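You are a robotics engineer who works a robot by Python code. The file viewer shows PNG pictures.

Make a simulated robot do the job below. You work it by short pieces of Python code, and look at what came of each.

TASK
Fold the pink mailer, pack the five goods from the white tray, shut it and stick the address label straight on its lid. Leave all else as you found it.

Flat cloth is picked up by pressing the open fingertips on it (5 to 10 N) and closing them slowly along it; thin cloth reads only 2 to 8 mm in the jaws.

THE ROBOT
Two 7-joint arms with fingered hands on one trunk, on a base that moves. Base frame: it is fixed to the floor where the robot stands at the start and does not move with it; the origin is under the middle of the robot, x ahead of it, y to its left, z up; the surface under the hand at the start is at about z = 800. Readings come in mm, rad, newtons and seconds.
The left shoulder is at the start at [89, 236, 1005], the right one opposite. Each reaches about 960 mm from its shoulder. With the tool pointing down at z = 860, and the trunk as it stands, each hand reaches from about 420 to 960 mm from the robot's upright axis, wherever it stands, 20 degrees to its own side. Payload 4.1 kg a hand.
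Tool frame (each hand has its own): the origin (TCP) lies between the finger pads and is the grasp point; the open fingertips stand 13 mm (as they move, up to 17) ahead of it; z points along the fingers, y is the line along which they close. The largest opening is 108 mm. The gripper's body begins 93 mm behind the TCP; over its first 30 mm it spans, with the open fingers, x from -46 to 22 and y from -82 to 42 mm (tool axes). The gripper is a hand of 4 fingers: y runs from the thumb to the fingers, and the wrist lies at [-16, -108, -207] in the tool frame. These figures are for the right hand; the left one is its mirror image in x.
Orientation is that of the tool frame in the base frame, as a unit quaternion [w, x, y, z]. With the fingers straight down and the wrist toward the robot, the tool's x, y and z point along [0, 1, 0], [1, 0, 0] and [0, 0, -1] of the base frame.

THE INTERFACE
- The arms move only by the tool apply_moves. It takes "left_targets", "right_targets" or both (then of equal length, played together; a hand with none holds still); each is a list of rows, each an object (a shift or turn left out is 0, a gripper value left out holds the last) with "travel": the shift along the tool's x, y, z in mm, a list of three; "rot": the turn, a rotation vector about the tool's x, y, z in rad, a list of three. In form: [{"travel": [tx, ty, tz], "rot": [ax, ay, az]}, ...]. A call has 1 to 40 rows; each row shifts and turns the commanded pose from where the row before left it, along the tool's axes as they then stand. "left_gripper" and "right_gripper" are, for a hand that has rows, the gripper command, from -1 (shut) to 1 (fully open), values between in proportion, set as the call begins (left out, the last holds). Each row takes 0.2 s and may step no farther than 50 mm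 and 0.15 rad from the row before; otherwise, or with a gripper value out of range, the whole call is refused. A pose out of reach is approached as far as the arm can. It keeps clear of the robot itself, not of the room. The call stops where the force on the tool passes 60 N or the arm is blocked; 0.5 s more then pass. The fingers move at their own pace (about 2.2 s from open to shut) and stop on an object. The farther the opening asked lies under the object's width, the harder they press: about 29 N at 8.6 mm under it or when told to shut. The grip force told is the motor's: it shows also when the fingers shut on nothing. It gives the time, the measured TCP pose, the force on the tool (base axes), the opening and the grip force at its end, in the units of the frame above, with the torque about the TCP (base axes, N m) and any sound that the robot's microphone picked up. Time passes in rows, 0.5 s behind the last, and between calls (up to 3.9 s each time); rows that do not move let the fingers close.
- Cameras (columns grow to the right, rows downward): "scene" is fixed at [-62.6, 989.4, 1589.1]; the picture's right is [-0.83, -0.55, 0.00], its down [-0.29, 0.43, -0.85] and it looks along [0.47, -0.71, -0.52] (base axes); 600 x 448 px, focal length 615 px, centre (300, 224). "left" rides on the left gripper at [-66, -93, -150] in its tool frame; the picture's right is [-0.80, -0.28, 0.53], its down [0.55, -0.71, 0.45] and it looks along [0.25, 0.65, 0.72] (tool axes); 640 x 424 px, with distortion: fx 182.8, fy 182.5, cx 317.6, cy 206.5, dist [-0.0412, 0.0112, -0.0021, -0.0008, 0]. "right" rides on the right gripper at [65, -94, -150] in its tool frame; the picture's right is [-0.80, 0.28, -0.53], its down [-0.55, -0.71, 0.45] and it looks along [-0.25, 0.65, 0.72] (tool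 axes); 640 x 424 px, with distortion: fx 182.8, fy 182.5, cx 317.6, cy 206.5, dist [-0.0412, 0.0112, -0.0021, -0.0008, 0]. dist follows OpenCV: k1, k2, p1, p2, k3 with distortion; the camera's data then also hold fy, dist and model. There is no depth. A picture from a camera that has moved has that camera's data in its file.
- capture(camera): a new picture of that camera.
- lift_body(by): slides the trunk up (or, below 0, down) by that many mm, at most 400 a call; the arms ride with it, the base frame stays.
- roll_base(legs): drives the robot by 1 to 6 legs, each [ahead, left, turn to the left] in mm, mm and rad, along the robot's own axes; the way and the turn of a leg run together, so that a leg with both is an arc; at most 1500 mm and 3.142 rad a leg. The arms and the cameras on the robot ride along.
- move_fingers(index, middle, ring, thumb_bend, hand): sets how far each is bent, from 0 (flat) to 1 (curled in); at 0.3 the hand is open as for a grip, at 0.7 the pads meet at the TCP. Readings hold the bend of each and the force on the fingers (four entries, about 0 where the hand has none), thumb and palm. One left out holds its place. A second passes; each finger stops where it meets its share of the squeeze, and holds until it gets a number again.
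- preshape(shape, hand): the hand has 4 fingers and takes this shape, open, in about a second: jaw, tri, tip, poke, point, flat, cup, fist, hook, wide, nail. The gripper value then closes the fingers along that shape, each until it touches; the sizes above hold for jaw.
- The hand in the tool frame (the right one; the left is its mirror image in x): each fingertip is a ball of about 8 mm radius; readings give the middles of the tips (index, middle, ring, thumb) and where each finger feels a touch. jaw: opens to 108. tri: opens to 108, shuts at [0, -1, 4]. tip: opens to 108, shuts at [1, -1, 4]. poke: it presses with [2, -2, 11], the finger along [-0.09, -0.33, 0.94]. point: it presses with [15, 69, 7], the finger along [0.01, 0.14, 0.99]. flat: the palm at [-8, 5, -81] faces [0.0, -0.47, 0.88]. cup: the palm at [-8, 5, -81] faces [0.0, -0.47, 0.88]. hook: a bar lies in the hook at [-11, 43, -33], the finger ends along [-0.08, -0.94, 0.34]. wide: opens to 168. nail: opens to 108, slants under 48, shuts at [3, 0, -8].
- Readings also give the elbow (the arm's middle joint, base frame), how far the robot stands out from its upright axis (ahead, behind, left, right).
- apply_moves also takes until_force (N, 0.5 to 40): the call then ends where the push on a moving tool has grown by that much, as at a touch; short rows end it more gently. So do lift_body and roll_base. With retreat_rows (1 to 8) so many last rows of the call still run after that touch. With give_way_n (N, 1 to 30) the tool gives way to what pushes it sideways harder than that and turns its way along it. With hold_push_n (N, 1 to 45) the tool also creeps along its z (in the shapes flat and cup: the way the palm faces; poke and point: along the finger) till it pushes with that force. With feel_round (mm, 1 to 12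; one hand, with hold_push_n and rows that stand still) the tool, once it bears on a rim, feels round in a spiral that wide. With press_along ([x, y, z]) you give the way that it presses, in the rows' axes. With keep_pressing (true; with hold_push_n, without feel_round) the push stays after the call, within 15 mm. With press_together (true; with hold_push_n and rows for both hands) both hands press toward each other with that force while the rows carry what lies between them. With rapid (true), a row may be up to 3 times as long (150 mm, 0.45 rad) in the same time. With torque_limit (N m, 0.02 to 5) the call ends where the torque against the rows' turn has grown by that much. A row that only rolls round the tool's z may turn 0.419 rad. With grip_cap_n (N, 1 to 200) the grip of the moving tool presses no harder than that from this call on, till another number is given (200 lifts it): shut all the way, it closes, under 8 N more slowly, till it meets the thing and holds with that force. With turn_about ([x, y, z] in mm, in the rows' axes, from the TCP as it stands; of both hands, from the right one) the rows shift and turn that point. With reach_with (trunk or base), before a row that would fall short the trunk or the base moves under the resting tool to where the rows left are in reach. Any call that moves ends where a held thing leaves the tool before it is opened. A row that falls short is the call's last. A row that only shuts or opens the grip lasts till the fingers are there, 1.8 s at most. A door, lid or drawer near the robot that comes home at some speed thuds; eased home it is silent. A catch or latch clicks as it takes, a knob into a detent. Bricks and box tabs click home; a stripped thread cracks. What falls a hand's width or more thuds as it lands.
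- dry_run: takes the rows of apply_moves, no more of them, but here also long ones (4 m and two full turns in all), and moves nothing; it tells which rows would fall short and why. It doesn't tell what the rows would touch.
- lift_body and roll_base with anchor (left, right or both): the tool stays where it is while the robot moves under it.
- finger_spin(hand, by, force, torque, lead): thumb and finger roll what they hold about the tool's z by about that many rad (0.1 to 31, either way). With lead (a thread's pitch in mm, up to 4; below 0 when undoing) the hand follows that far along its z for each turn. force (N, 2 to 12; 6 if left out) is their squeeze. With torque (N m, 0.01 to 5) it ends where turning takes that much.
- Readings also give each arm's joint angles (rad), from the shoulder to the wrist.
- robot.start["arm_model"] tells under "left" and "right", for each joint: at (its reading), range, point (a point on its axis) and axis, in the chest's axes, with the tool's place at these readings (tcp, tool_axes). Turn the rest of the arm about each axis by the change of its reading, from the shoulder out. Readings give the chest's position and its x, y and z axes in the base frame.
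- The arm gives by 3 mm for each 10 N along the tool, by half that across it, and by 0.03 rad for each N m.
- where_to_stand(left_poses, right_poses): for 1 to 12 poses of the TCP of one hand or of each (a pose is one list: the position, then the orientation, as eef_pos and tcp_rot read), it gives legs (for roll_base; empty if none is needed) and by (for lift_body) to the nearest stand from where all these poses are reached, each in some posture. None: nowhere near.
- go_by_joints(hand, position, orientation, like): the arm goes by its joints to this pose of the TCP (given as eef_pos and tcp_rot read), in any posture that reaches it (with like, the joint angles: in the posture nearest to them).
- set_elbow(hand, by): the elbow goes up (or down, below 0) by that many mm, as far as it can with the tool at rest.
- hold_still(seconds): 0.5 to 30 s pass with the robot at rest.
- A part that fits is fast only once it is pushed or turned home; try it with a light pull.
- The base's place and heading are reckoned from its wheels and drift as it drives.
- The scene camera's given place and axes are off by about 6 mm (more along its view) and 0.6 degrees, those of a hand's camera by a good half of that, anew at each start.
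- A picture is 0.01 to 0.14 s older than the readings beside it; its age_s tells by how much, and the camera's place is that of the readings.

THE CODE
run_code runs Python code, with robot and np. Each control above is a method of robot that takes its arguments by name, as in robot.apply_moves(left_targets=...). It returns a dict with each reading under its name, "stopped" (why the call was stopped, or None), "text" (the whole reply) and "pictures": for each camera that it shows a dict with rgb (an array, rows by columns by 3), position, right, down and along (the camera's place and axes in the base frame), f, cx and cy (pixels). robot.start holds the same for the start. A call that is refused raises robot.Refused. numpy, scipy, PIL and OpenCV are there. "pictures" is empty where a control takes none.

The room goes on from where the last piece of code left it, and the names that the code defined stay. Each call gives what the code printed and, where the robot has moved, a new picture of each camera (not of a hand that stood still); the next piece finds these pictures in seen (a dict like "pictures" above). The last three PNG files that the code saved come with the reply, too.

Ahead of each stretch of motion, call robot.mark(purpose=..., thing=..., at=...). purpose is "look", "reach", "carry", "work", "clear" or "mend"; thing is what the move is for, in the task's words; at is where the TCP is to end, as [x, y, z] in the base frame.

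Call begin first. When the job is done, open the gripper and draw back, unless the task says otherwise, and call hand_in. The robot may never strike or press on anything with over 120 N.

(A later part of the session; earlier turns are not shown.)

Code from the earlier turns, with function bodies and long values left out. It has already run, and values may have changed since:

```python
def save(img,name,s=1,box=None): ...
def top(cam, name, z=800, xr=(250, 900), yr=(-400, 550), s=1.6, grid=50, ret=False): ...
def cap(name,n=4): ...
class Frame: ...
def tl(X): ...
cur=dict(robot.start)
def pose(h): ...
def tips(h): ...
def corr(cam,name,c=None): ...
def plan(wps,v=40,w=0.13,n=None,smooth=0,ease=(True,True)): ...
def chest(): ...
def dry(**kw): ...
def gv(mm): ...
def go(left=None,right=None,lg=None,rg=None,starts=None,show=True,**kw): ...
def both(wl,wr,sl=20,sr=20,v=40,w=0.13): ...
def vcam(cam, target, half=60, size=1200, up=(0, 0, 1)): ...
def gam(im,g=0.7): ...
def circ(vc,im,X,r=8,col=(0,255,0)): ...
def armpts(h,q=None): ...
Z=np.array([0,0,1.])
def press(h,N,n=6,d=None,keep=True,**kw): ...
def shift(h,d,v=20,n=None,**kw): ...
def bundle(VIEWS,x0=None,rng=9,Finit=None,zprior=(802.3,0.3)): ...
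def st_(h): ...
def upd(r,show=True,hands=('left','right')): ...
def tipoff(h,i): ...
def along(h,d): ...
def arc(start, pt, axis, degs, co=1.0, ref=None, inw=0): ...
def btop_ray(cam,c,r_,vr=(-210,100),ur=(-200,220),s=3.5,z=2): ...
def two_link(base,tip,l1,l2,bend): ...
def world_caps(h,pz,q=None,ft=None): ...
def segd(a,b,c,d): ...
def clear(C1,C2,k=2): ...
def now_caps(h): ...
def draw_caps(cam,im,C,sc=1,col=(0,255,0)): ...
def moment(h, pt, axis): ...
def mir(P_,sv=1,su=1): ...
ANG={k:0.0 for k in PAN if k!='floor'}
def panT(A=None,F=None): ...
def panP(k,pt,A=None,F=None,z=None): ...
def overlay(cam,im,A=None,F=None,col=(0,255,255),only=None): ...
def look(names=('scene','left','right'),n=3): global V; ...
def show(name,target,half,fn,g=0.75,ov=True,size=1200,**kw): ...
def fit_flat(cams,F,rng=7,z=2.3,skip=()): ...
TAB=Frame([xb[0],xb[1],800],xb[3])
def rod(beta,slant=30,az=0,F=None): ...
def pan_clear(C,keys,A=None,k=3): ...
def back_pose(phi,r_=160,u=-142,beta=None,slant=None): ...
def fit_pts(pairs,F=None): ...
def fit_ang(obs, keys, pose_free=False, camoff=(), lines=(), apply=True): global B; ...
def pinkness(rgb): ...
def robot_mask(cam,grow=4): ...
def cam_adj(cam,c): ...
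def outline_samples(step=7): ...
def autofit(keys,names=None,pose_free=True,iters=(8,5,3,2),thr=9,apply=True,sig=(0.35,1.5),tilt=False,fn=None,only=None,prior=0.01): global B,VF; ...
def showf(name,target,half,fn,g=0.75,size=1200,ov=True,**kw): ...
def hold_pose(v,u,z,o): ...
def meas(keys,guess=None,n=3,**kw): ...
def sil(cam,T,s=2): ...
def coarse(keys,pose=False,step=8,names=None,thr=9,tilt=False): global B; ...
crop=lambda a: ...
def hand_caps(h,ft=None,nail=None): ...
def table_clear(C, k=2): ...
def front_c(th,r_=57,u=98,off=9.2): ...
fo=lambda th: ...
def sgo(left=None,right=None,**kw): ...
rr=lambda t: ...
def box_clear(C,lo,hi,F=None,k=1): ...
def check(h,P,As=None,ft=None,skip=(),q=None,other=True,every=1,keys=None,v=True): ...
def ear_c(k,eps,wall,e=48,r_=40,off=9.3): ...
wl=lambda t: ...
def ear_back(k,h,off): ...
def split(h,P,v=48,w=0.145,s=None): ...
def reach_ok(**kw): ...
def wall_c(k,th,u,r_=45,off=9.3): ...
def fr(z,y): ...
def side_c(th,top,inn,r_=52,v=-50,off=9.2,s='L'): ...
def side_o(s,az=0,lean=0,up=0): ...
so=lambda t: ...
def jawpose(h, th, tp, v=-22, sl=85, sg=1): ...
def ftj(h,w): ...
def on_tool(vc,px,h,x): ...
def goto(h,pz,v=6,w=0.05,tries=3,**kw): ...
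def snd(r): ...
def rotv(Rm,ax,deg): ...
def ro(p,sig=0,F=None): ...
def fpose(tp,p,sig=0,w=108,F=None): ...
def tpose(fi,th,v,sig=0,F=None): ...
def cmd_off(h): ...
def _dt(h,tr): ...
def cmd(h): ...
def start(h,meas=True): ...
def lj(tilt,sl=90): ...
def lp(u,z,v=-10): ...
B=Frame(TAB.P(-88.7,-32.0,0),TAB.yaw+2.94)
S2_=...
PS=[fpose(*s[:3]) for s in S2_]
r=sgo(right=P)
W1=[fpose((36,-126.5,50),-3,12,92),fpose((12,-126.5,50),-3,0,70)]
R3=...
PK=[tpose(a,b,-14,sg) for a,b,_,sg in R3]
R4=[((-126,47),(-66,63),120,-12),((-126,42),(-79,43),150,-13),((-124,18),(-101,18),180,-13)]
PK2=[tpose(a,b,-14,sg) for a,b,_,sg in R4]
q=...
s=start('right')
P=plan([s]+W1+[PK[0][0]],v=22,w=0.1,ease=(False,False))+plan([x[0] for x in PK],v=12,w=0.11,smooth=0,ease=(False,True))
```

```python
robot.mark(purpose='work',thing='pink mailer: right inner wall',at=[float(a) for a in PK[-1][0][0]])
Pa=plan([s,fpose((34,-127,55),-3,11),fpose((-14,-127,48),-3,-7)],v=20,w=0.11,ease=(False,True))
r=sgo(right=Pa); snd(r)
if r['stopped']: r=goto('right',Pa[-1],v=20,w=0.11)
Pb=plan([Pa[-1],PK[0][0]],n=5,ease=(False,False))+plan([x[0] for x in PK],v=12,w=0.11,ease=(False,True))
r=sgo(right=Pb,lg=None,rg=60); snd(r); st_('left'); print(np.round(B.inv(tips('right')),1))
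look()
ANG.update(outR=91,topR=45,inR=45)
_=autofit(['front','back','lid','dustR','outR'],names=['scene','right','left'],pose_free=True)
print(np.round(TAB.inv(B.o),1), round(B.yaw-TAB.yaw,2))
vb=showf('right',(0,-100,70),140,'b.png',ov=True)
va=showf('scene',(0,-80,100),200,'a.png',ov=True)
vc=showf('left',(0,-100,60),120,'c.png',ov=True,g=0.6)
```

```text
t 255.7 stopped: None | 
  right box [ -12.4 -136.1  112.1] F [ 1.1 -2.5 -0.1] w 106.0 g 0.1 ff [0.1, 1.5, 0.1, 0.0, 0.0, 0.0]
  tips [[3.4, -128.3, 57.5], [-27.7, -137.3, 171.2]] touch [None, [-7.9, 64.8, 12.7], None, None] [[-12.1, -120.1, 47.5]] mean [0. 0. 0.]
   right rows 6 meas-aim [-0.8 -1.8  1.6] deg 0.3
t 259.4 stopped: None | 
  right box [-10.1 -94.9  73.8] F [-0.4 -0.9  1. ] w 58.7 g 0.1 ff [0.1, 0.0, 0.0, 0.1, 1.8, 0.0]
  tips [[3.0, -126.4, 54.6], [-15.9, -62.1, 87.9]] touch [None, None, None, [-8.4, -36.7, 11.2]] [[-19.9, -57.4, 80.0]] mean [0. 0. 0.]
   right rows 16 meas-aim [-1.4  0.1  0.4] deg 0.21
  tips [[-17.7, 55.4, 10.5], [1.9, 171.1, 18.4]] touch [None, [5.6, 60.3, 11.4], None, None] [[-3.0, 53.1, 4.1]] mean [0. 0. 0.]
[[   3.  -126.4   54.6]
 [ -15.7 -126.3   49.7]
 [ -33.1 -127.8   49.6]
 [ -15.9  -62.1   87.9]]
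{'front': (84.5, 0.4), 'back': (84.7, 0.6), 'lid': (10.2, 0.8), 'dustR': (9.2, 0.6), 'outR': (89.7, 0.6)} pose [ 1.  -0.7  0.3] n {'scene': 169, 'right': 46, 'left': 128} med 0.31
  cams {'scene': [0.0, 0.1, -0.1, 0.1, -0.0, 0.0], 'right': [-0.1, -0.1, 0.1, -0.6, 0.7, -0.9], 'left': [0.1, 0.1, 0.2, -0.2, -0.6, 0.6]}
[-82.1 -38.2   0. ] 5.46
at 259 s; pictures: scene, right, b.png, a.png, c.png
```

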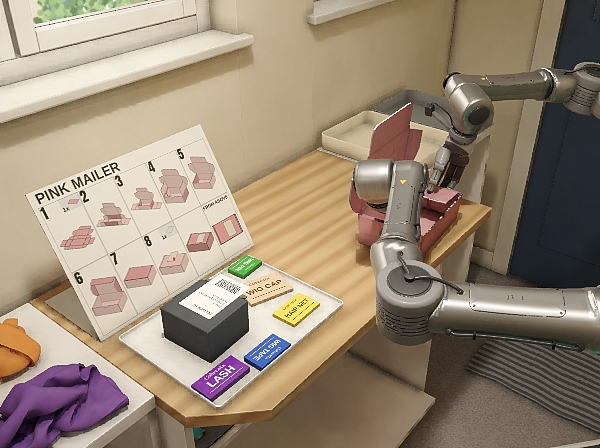

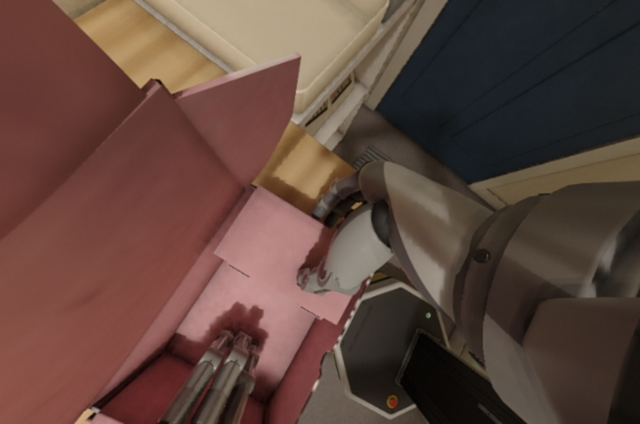

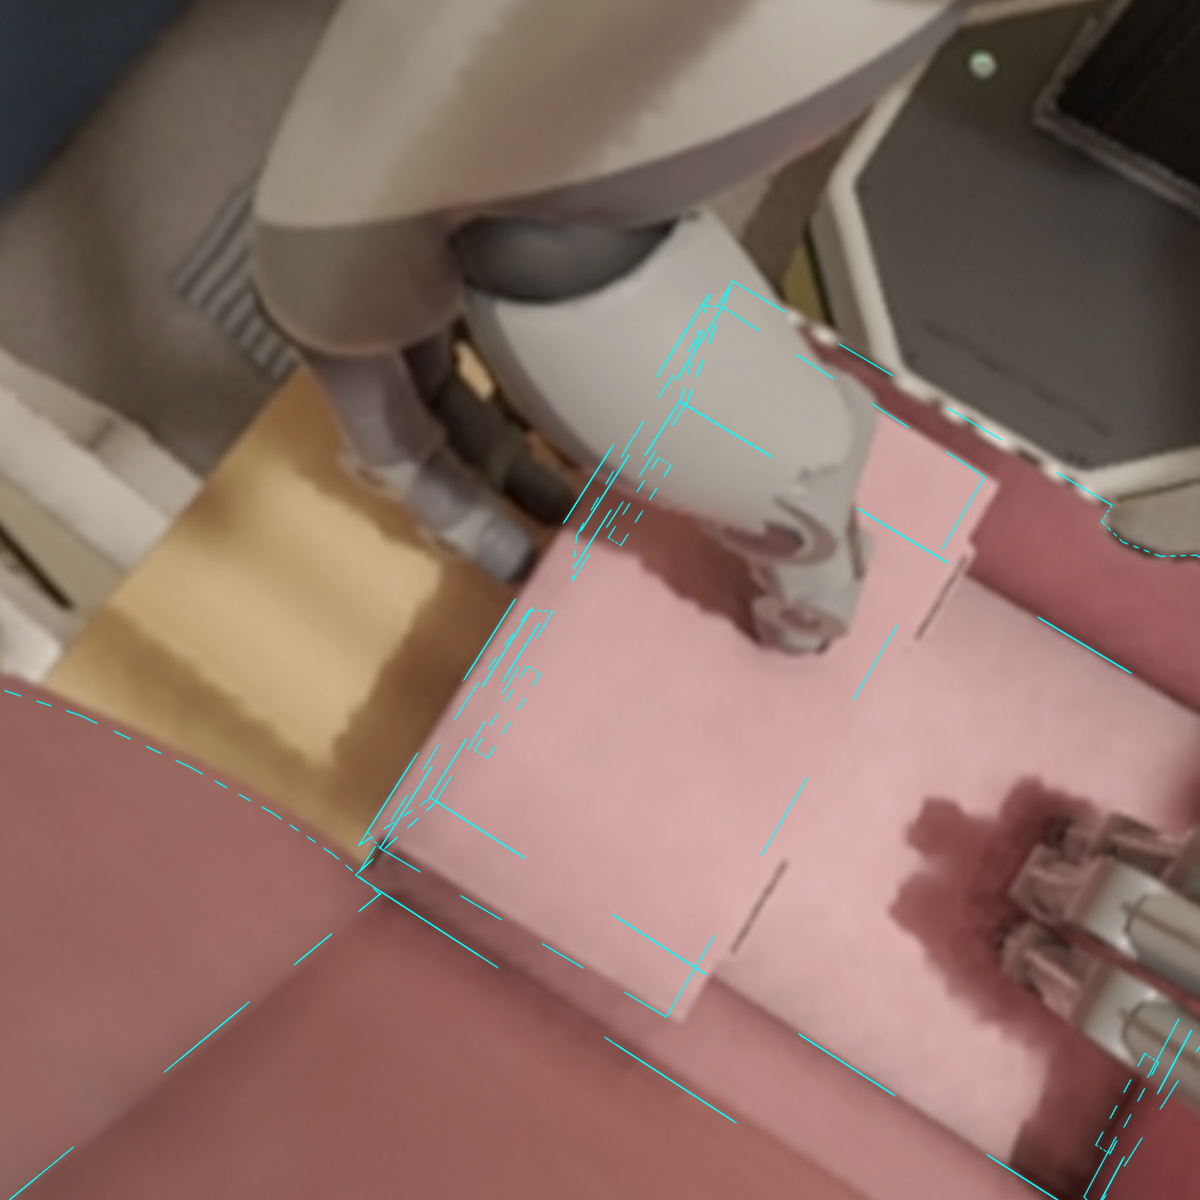

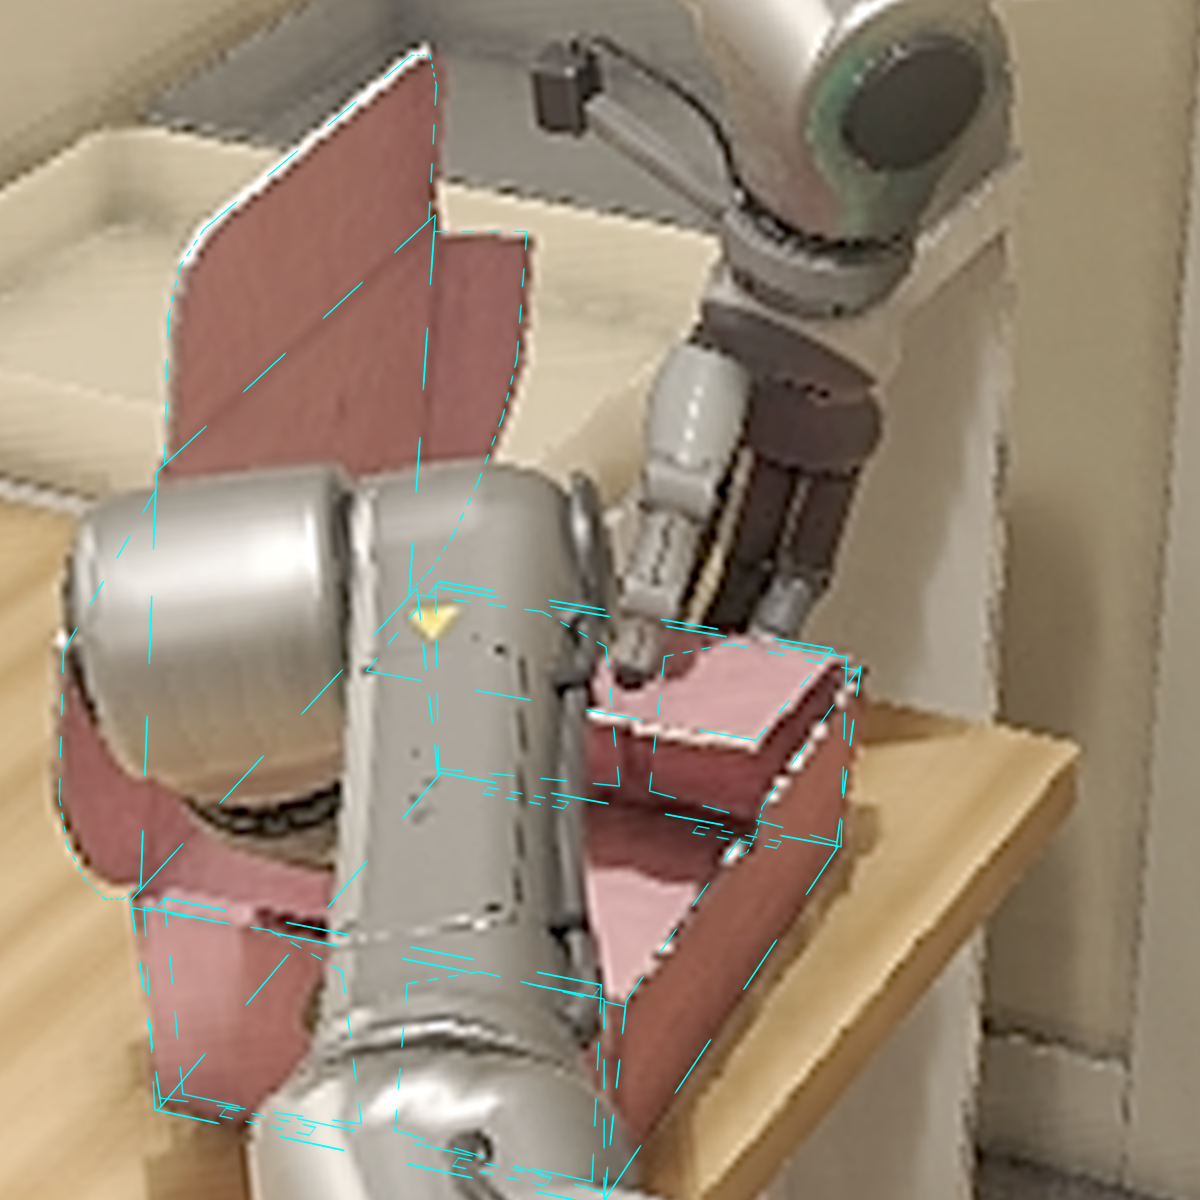

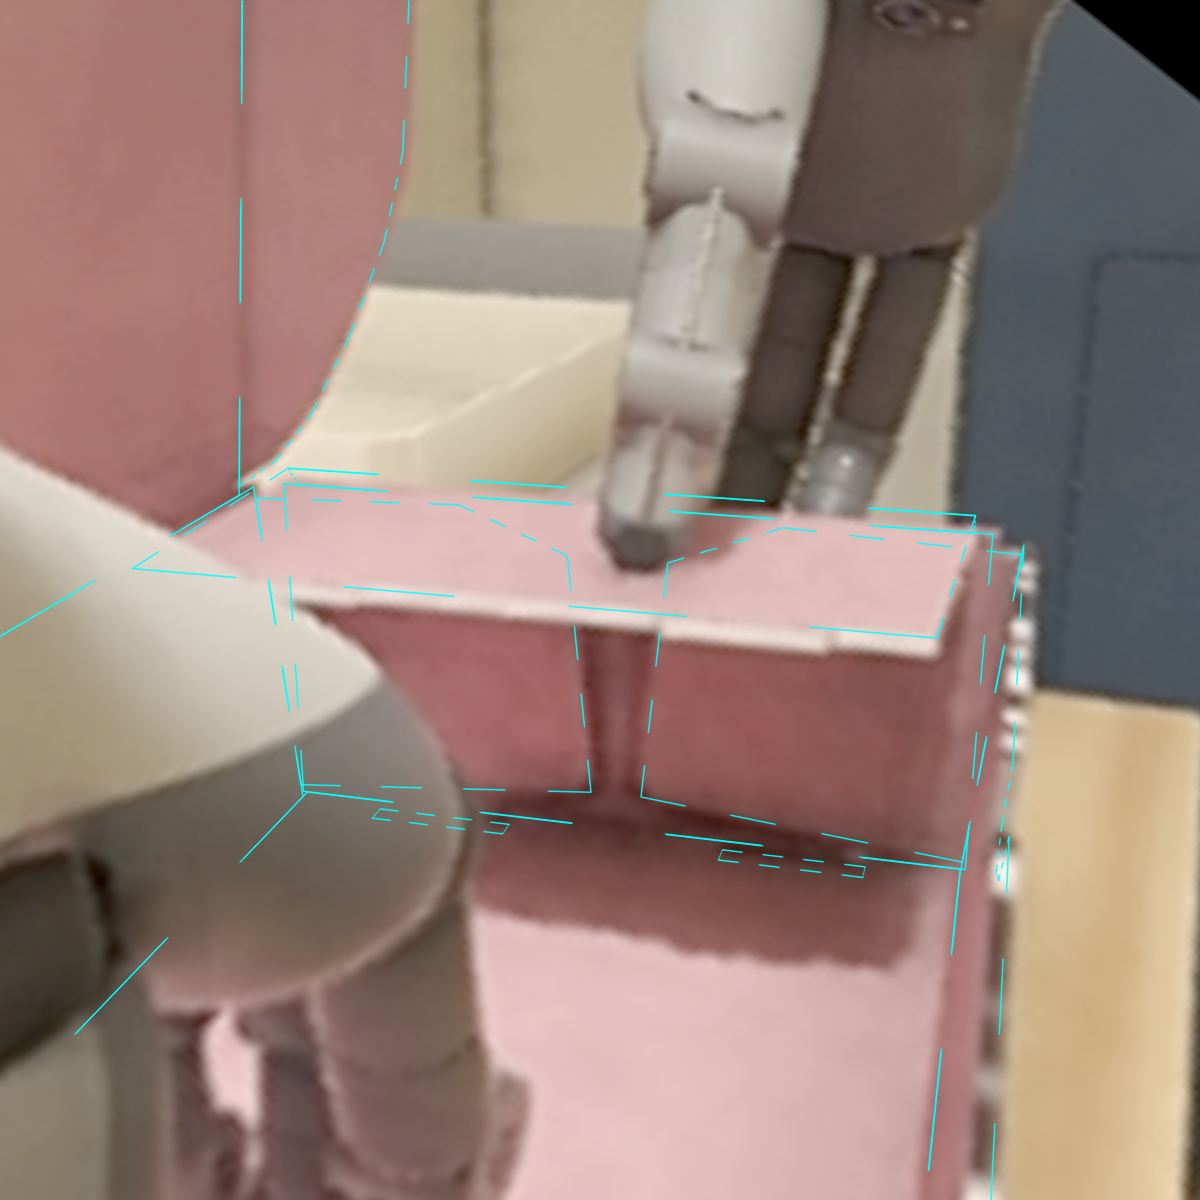

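```python
p1,w1=tpose((-129,41),(-58,62),-14,-12); p2,w2=tpose((-130,31),(-60.5,54),-14,-12); print(w1,w2)
p3,w3=tpose((-127,27),(-70,36),-14,-12); p4,w4=tpose((-126,19),(-83,22),-14,-12); print(w3,w4)
p5,w5=tpose((-123,17.5),(-102,17.5),-14,-12)
s=start('right')
P1=plan([s,p1,p2],v=9,w=0.09,ease=(False,False))
P2=plan([p2,p3,p4],n=4,ease=(False,False))
P3=plan([p4,p5],n=2,ease=(False,False))
print(np.round(B.inv(p5[0]+ftj('right',5)@p5[1].T),1))
assert reach_ok(right=P1+P2+P3)
r=go(right=P1,starts={'right':s}); snd(r)
if r['stopped'] is None and abs(cur['right_contact_force'][2])<5:
    r=go(right=P2+[p4],rg=w4); snd(r)
print(np.round(B.inv(tips('right')),1)); st_('left')
look()
vb=show('right',(0,-100,40),110,'b.png',ov=False)
vc=show('left',(0,-100,40),110,'c.png',ov=False,g=0.6)
```

```text
58.11676584621053 57.26740610244826
41.474192792278444 26.597062315533005
[[   3.7 -123.4   20.8]
 [ -14.  -123.5   17.5]
 [ -32.4 -123.3   17.7]
 [  -3.6 -101.5   19.7]]
t 260.7 stopped: None | 
  right box [ -7.1 -95.7  48.4] F [-0.8 -0.3  2.6] w 61.0 g 0.0 ff [0.0, 0.1, 0.0, 0.0, 2.3, 0.1]
  tips [[4.5, -131.0, 36.2], [-12.0, -57.0, 55.9]] touch [None, None, None, [-4.9, -34.1, 7.7]] [[-12.3, -60.8, 50.0]] mean [0. 0. 0.]
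   right rows 4 meas-aim [0.2 0.5 1. ] deg 0.32
t 262.2 stopped: stopped in row 5 (right hand): the held thing left the tool; the commanded pose is now the measured one | 
  right box [  -4.6 -103.    28.2] F [ 0.2 -0.1  0. ] w 34.1 g 7.0 ff [2.0, 0.3, 1.1, 0.1, 2.0, 0.0]
  tips [[5.0, -123.5, 24.5], [-6.9, -75.9, 27.4]] touch [[9.0, 15.0, 4.3], None, [-27.1, 13.7, 1.0], [-2.7, -21.2, 4.7]] [[5.2, -117.8, 25.0], [-30.8, -116.6, 20.8], [-6.5, -81.6, 24.3]] mean [0. 0. 0.]
   right rows 5 meas-aim [0.6 1.8 2.4] deg 1.05
TXT ['stopped in row 5 (right hand): the held thing left the tool; the commanded pose is now the measured one']
[[   5.  -123.5   24.5]
 [ -12.8 -124.    21.3]
 [ -30.4 -123.3   22.1]
 [  -6.9  -75.9   27.4]]
  tips [[-17.9, 56.6, 11.0], [2.6, 172.2, 18.4]] touch [None, [5.0, 59.7, 12.7], None, None] [[-3.8, 54.8, 3.3]] mean [0. 0. 0.]
at 263 s; pictures: scene, right, b.png, c.png
```

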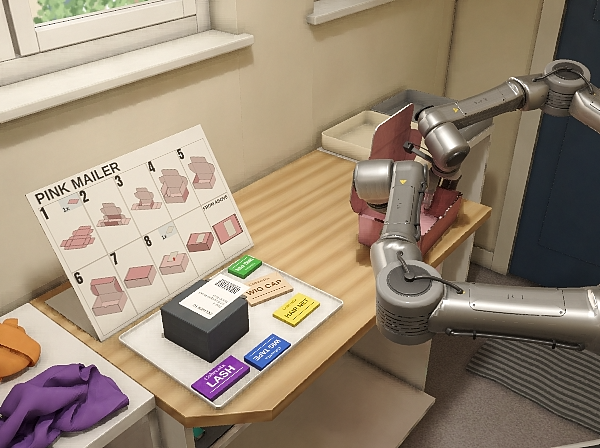

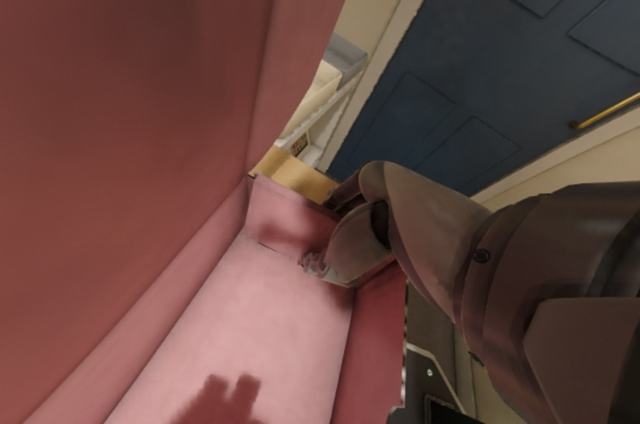

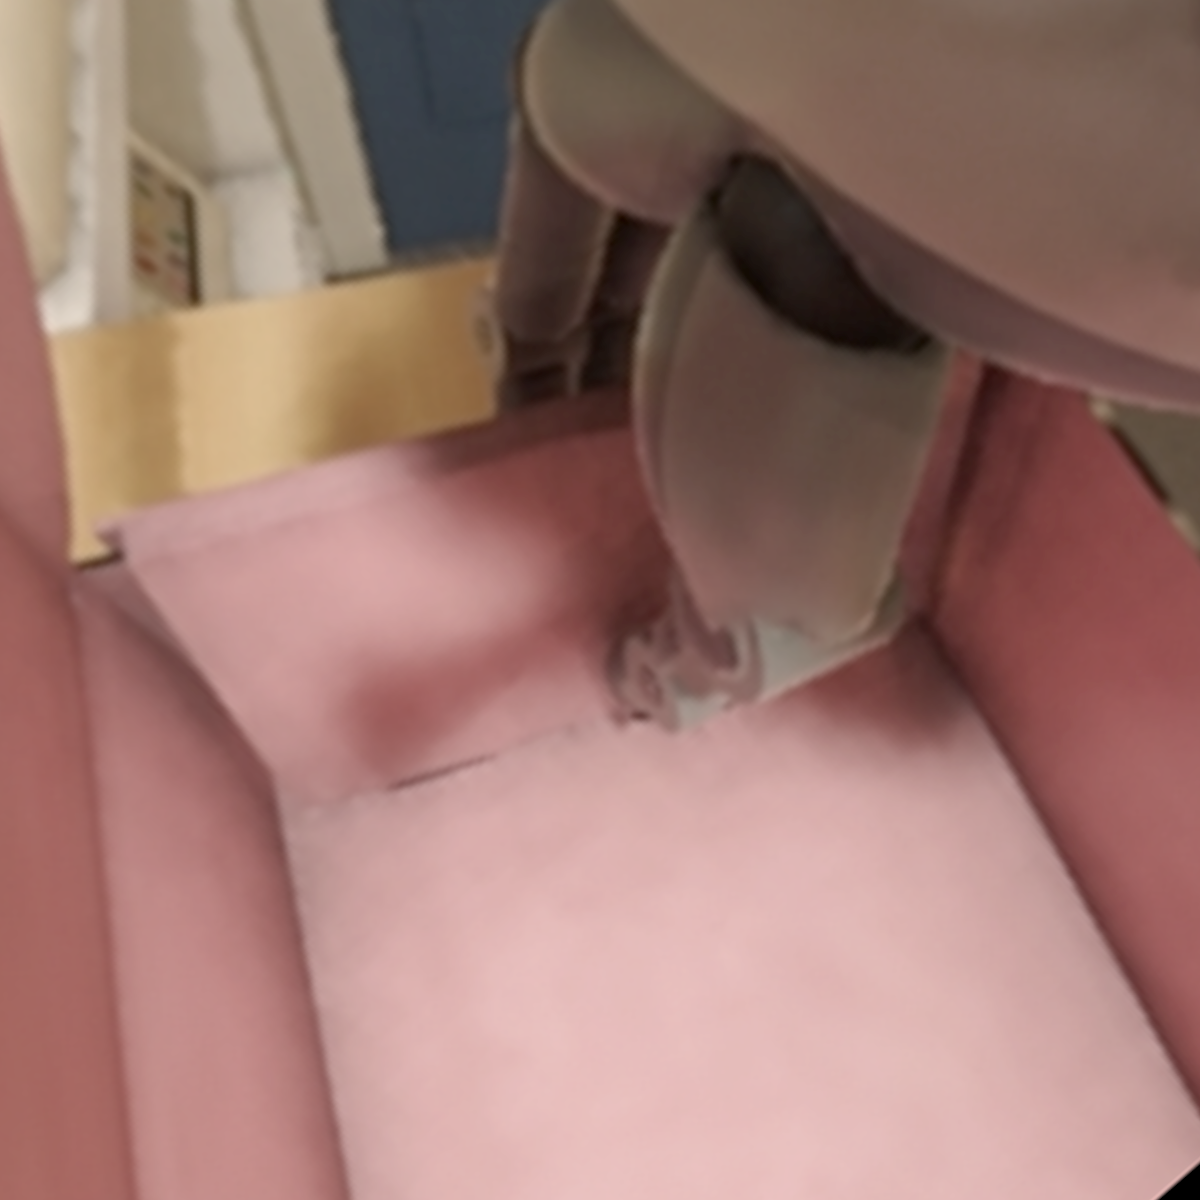

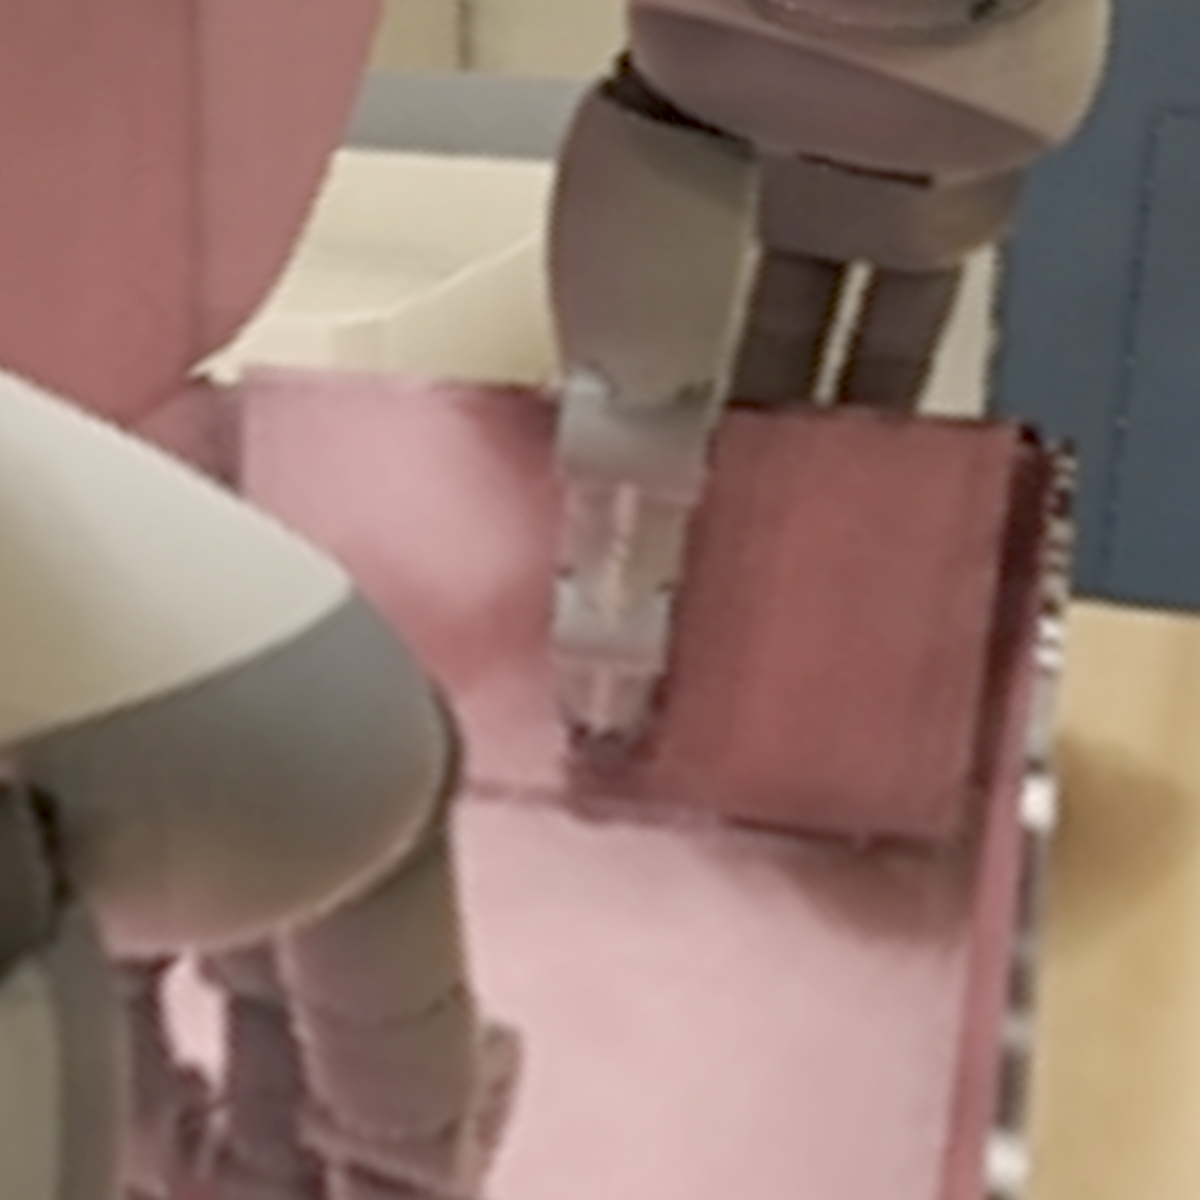

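```python
p5,w5=tpose((-123,19.5),(-102,20),-13,-12)
s=start('right'); P3=plan([s,p5],n=3,ease=(False,False))
r=sgo(right=P3+[p5]*3,rg=0); snd(r)
if r['stopped']:
    r=sgo(right=[p5]*4,rg=0); snd(r)
print(np.round(B.inv(tips('right')),1),cur['right_fingertips'])
tc=[t for t in cur['right_touch'] if t is not None]; wd=np.mean([t[1] for t in tc[:-1]])-tc[-1][1]; print('width',wd)
heard=r.get('heard')
if wd<11.5 and not(heard and str(heard).count('click')>=2):
    p,Rm=start('right'); p=pose('right')[0]*[0,0,1]+p*[1,1,0]
    P=[(p,rotv(Rm,(1,0,0),-d)) for d in (1.5,3,4.5,6,6,6,6)]
    assert reach_ok(right=P)
    r=go(right=P,hold_push_n=25,press_along=[float(a) for a in Rm.T@(-Z)]); snd(r)
look()
vb=show('right',(0,-100,40),110,'b.png',ov=False)
vc=show('left',(0,-100,40),110,'c.png',ov=False,g=0.6)
```

```text
t 264.5 stopped: None | 
  right box [  -5.4 -111.1   26.9] F [1.3 2.4 2. ] w 15.3 g 24.4 ff [9.4, 3.3, 0.1, 0.1, 15.0, 0.0]
  tips [[4.2, -120.4, 26.2], [-3.4, -101.7, 26.9]] touch [[9.3, 5.7, 2.9], [-9.4, 4.0, 1.7], None, [1.6, -5.0, 0.4]] [[4.3, -116.8, 26.1], [-14.2, -115.1, 23.4], [-3.7, -106.1, 26.7]] mean [0.98 5.39 3.89]
   right rows 6 meas-aim [-1.4  1.8  1.7] deg 0.26
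[[   4.2 -120.4   26.2]
 [ -14.1 -121.5   22.8]
 [ -33.  -121.4   22.8]
 [  -3.4 -101.7   26.9]] [[9.2, 9.3, 2.9], [-9.4, 10.4, 2.4], [-27.9, 10.4, -1.5], [1.9, -9.4, 0.2]]
width 9.85
t 266.8 stopped: None | heard: click, click
  right box [  -6.2 -110.7   24.2] F [-4.5  0.9 24.1] w 8.6 g 28.6 ff [18.0, 10.3, 3.4, 0.1, 31.9, 0.0]
  tips [[1.6, -121.0, 22.8], [-6.3, -100.9, 23.7]] touch [[6.1, 5.7, 3.4], [-8.8, 4.9, 3.2], [-27.3, 4.7, -1.4], [1.3, -3.9, 0.6]] [[0.5, -116.6, 22.9], [-14.1, -116.1, 19.9], [-33.2, -115.8, 20.5], [-4.8, -106.8, 23.4]] mean [-4.82  0.09 23.36]
   right rows 7 meas-aim [-3.5  0.3 -2.7] deg 0.19
TXT ['heard: click, click']
at 267 s; pictures: scene, right, b.png, c.png
```

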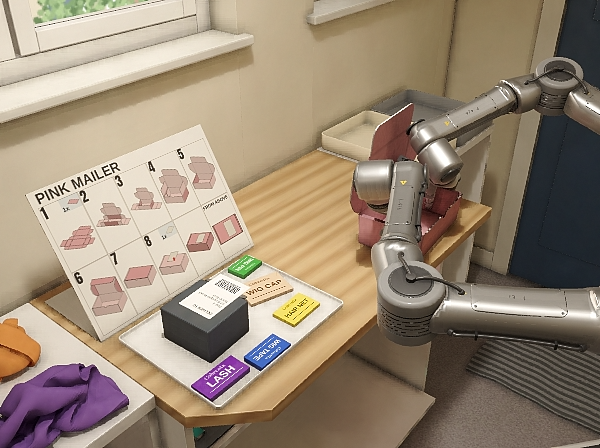

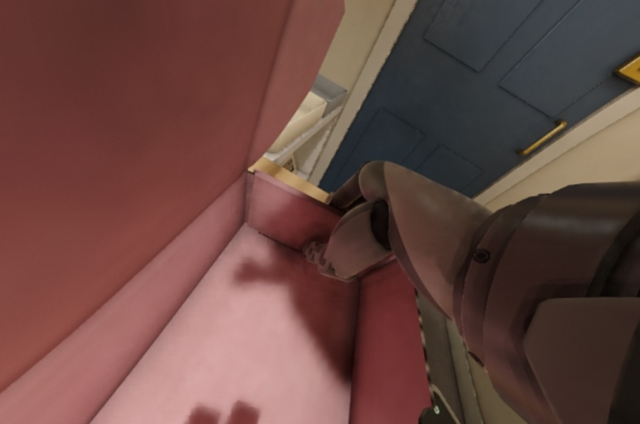

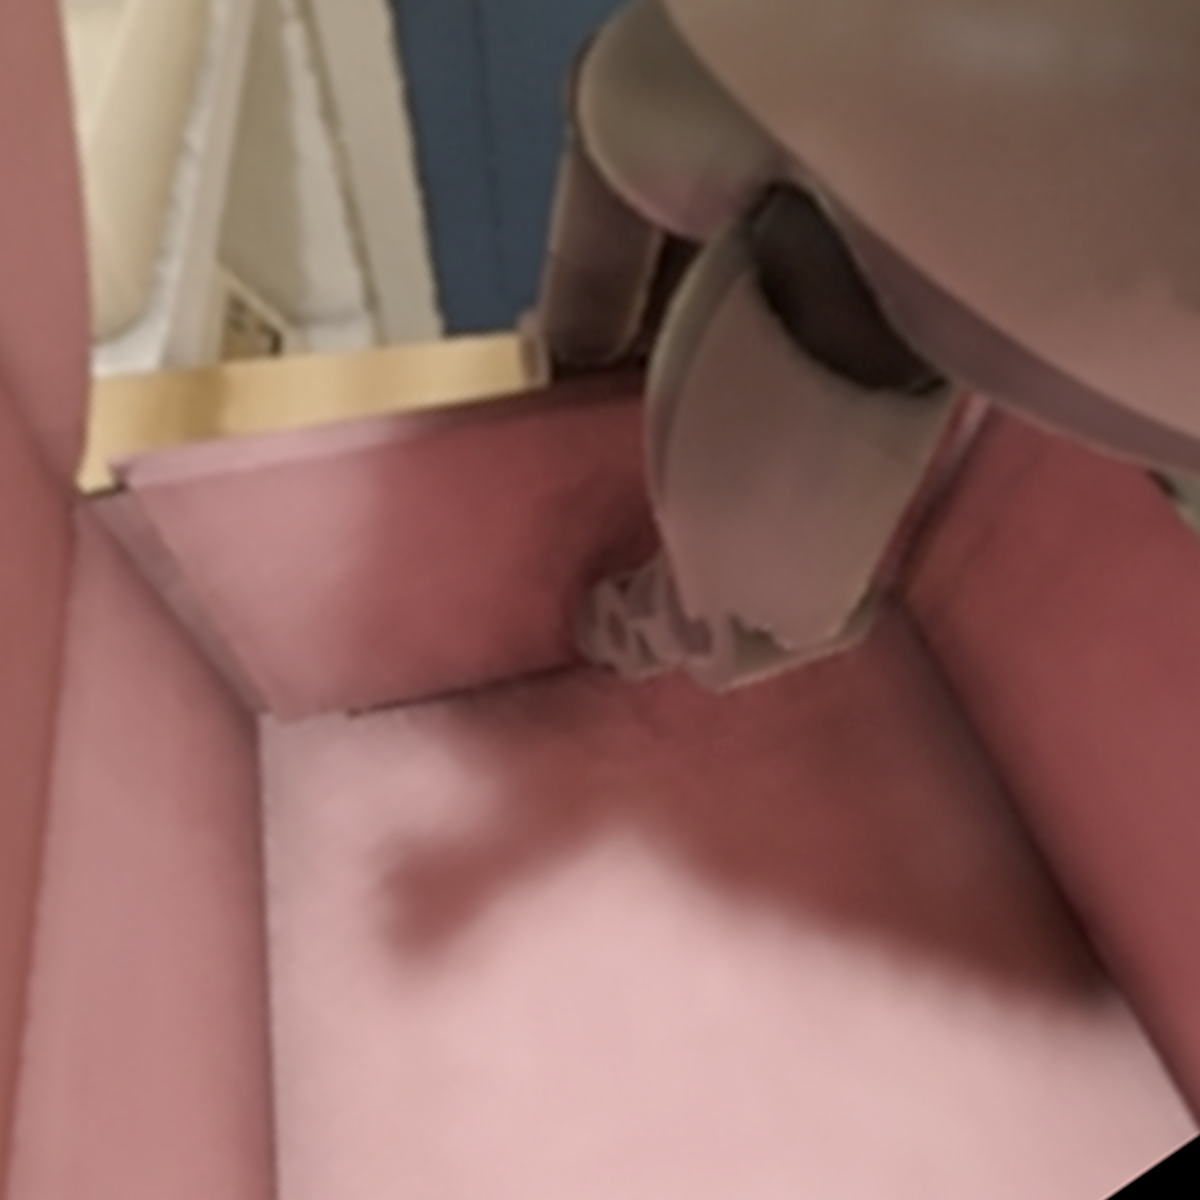

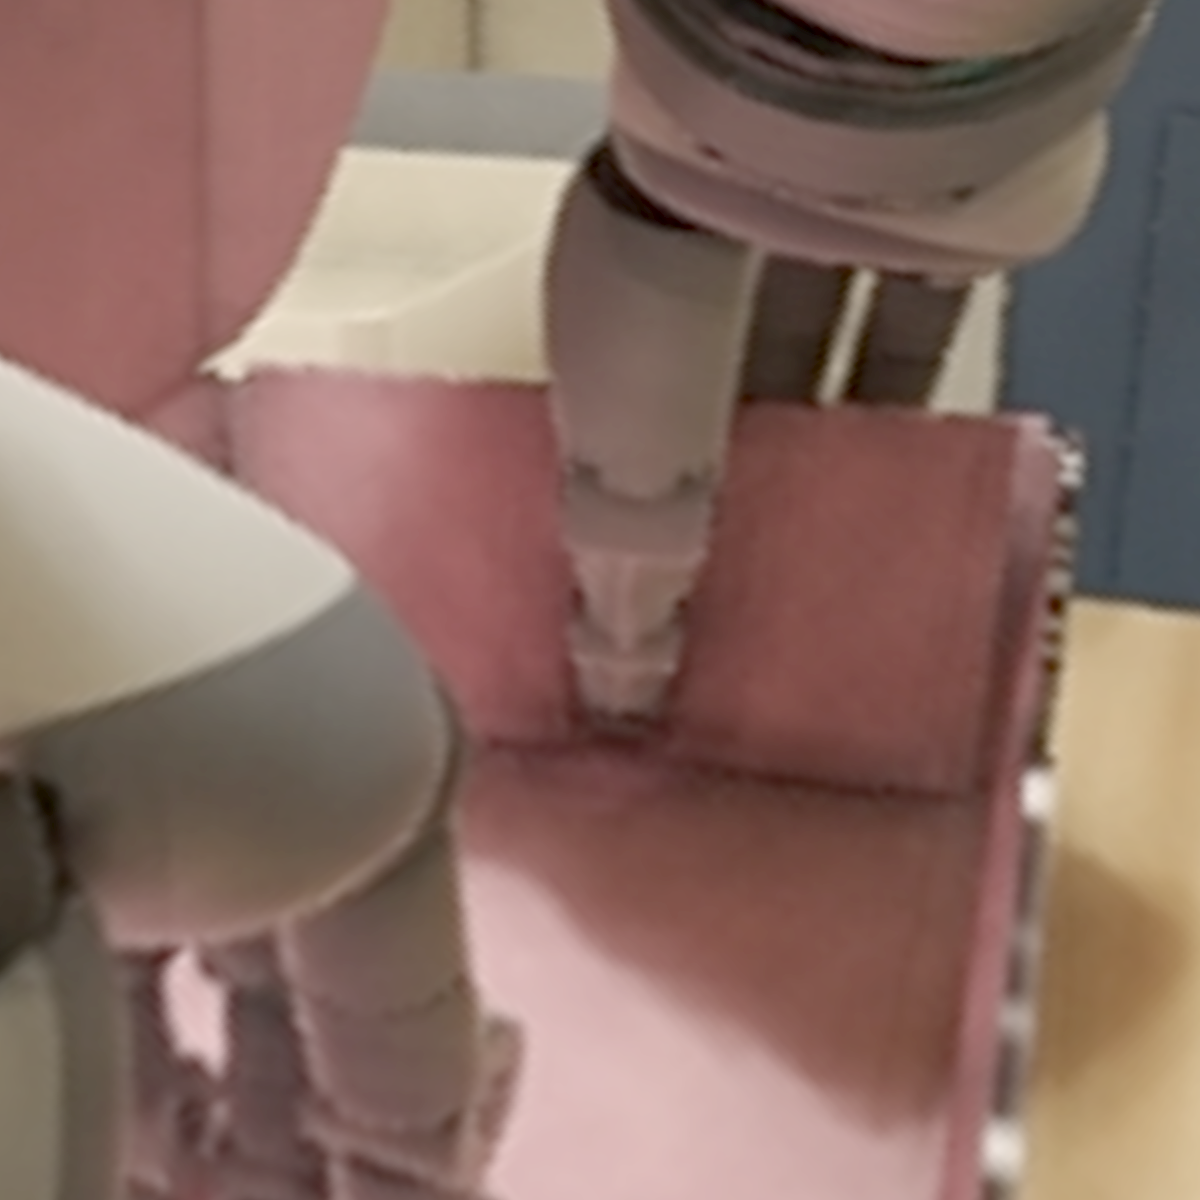

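```python
ANG.update(topR=90,inR=90,outR=90,eFR=90,eBR=90)
SC=corr(cap('scene',16),'scene')
top(SC,'a.png',z=812,xr=(360,720),yr=(80,520),s=3.0,grid=20)
vc=vcam(SC,np.array([760,330,960.]),260,1500); save(gam(vc['rgb'],0.9),'b.png')
vd=vcam(SC,np.array([540,290,820.]),220,1500); save(gam(vd['rgb'],0.9),'c.png')
```

```text
at 267 s; pictures: a.png, b.png, c.png
```

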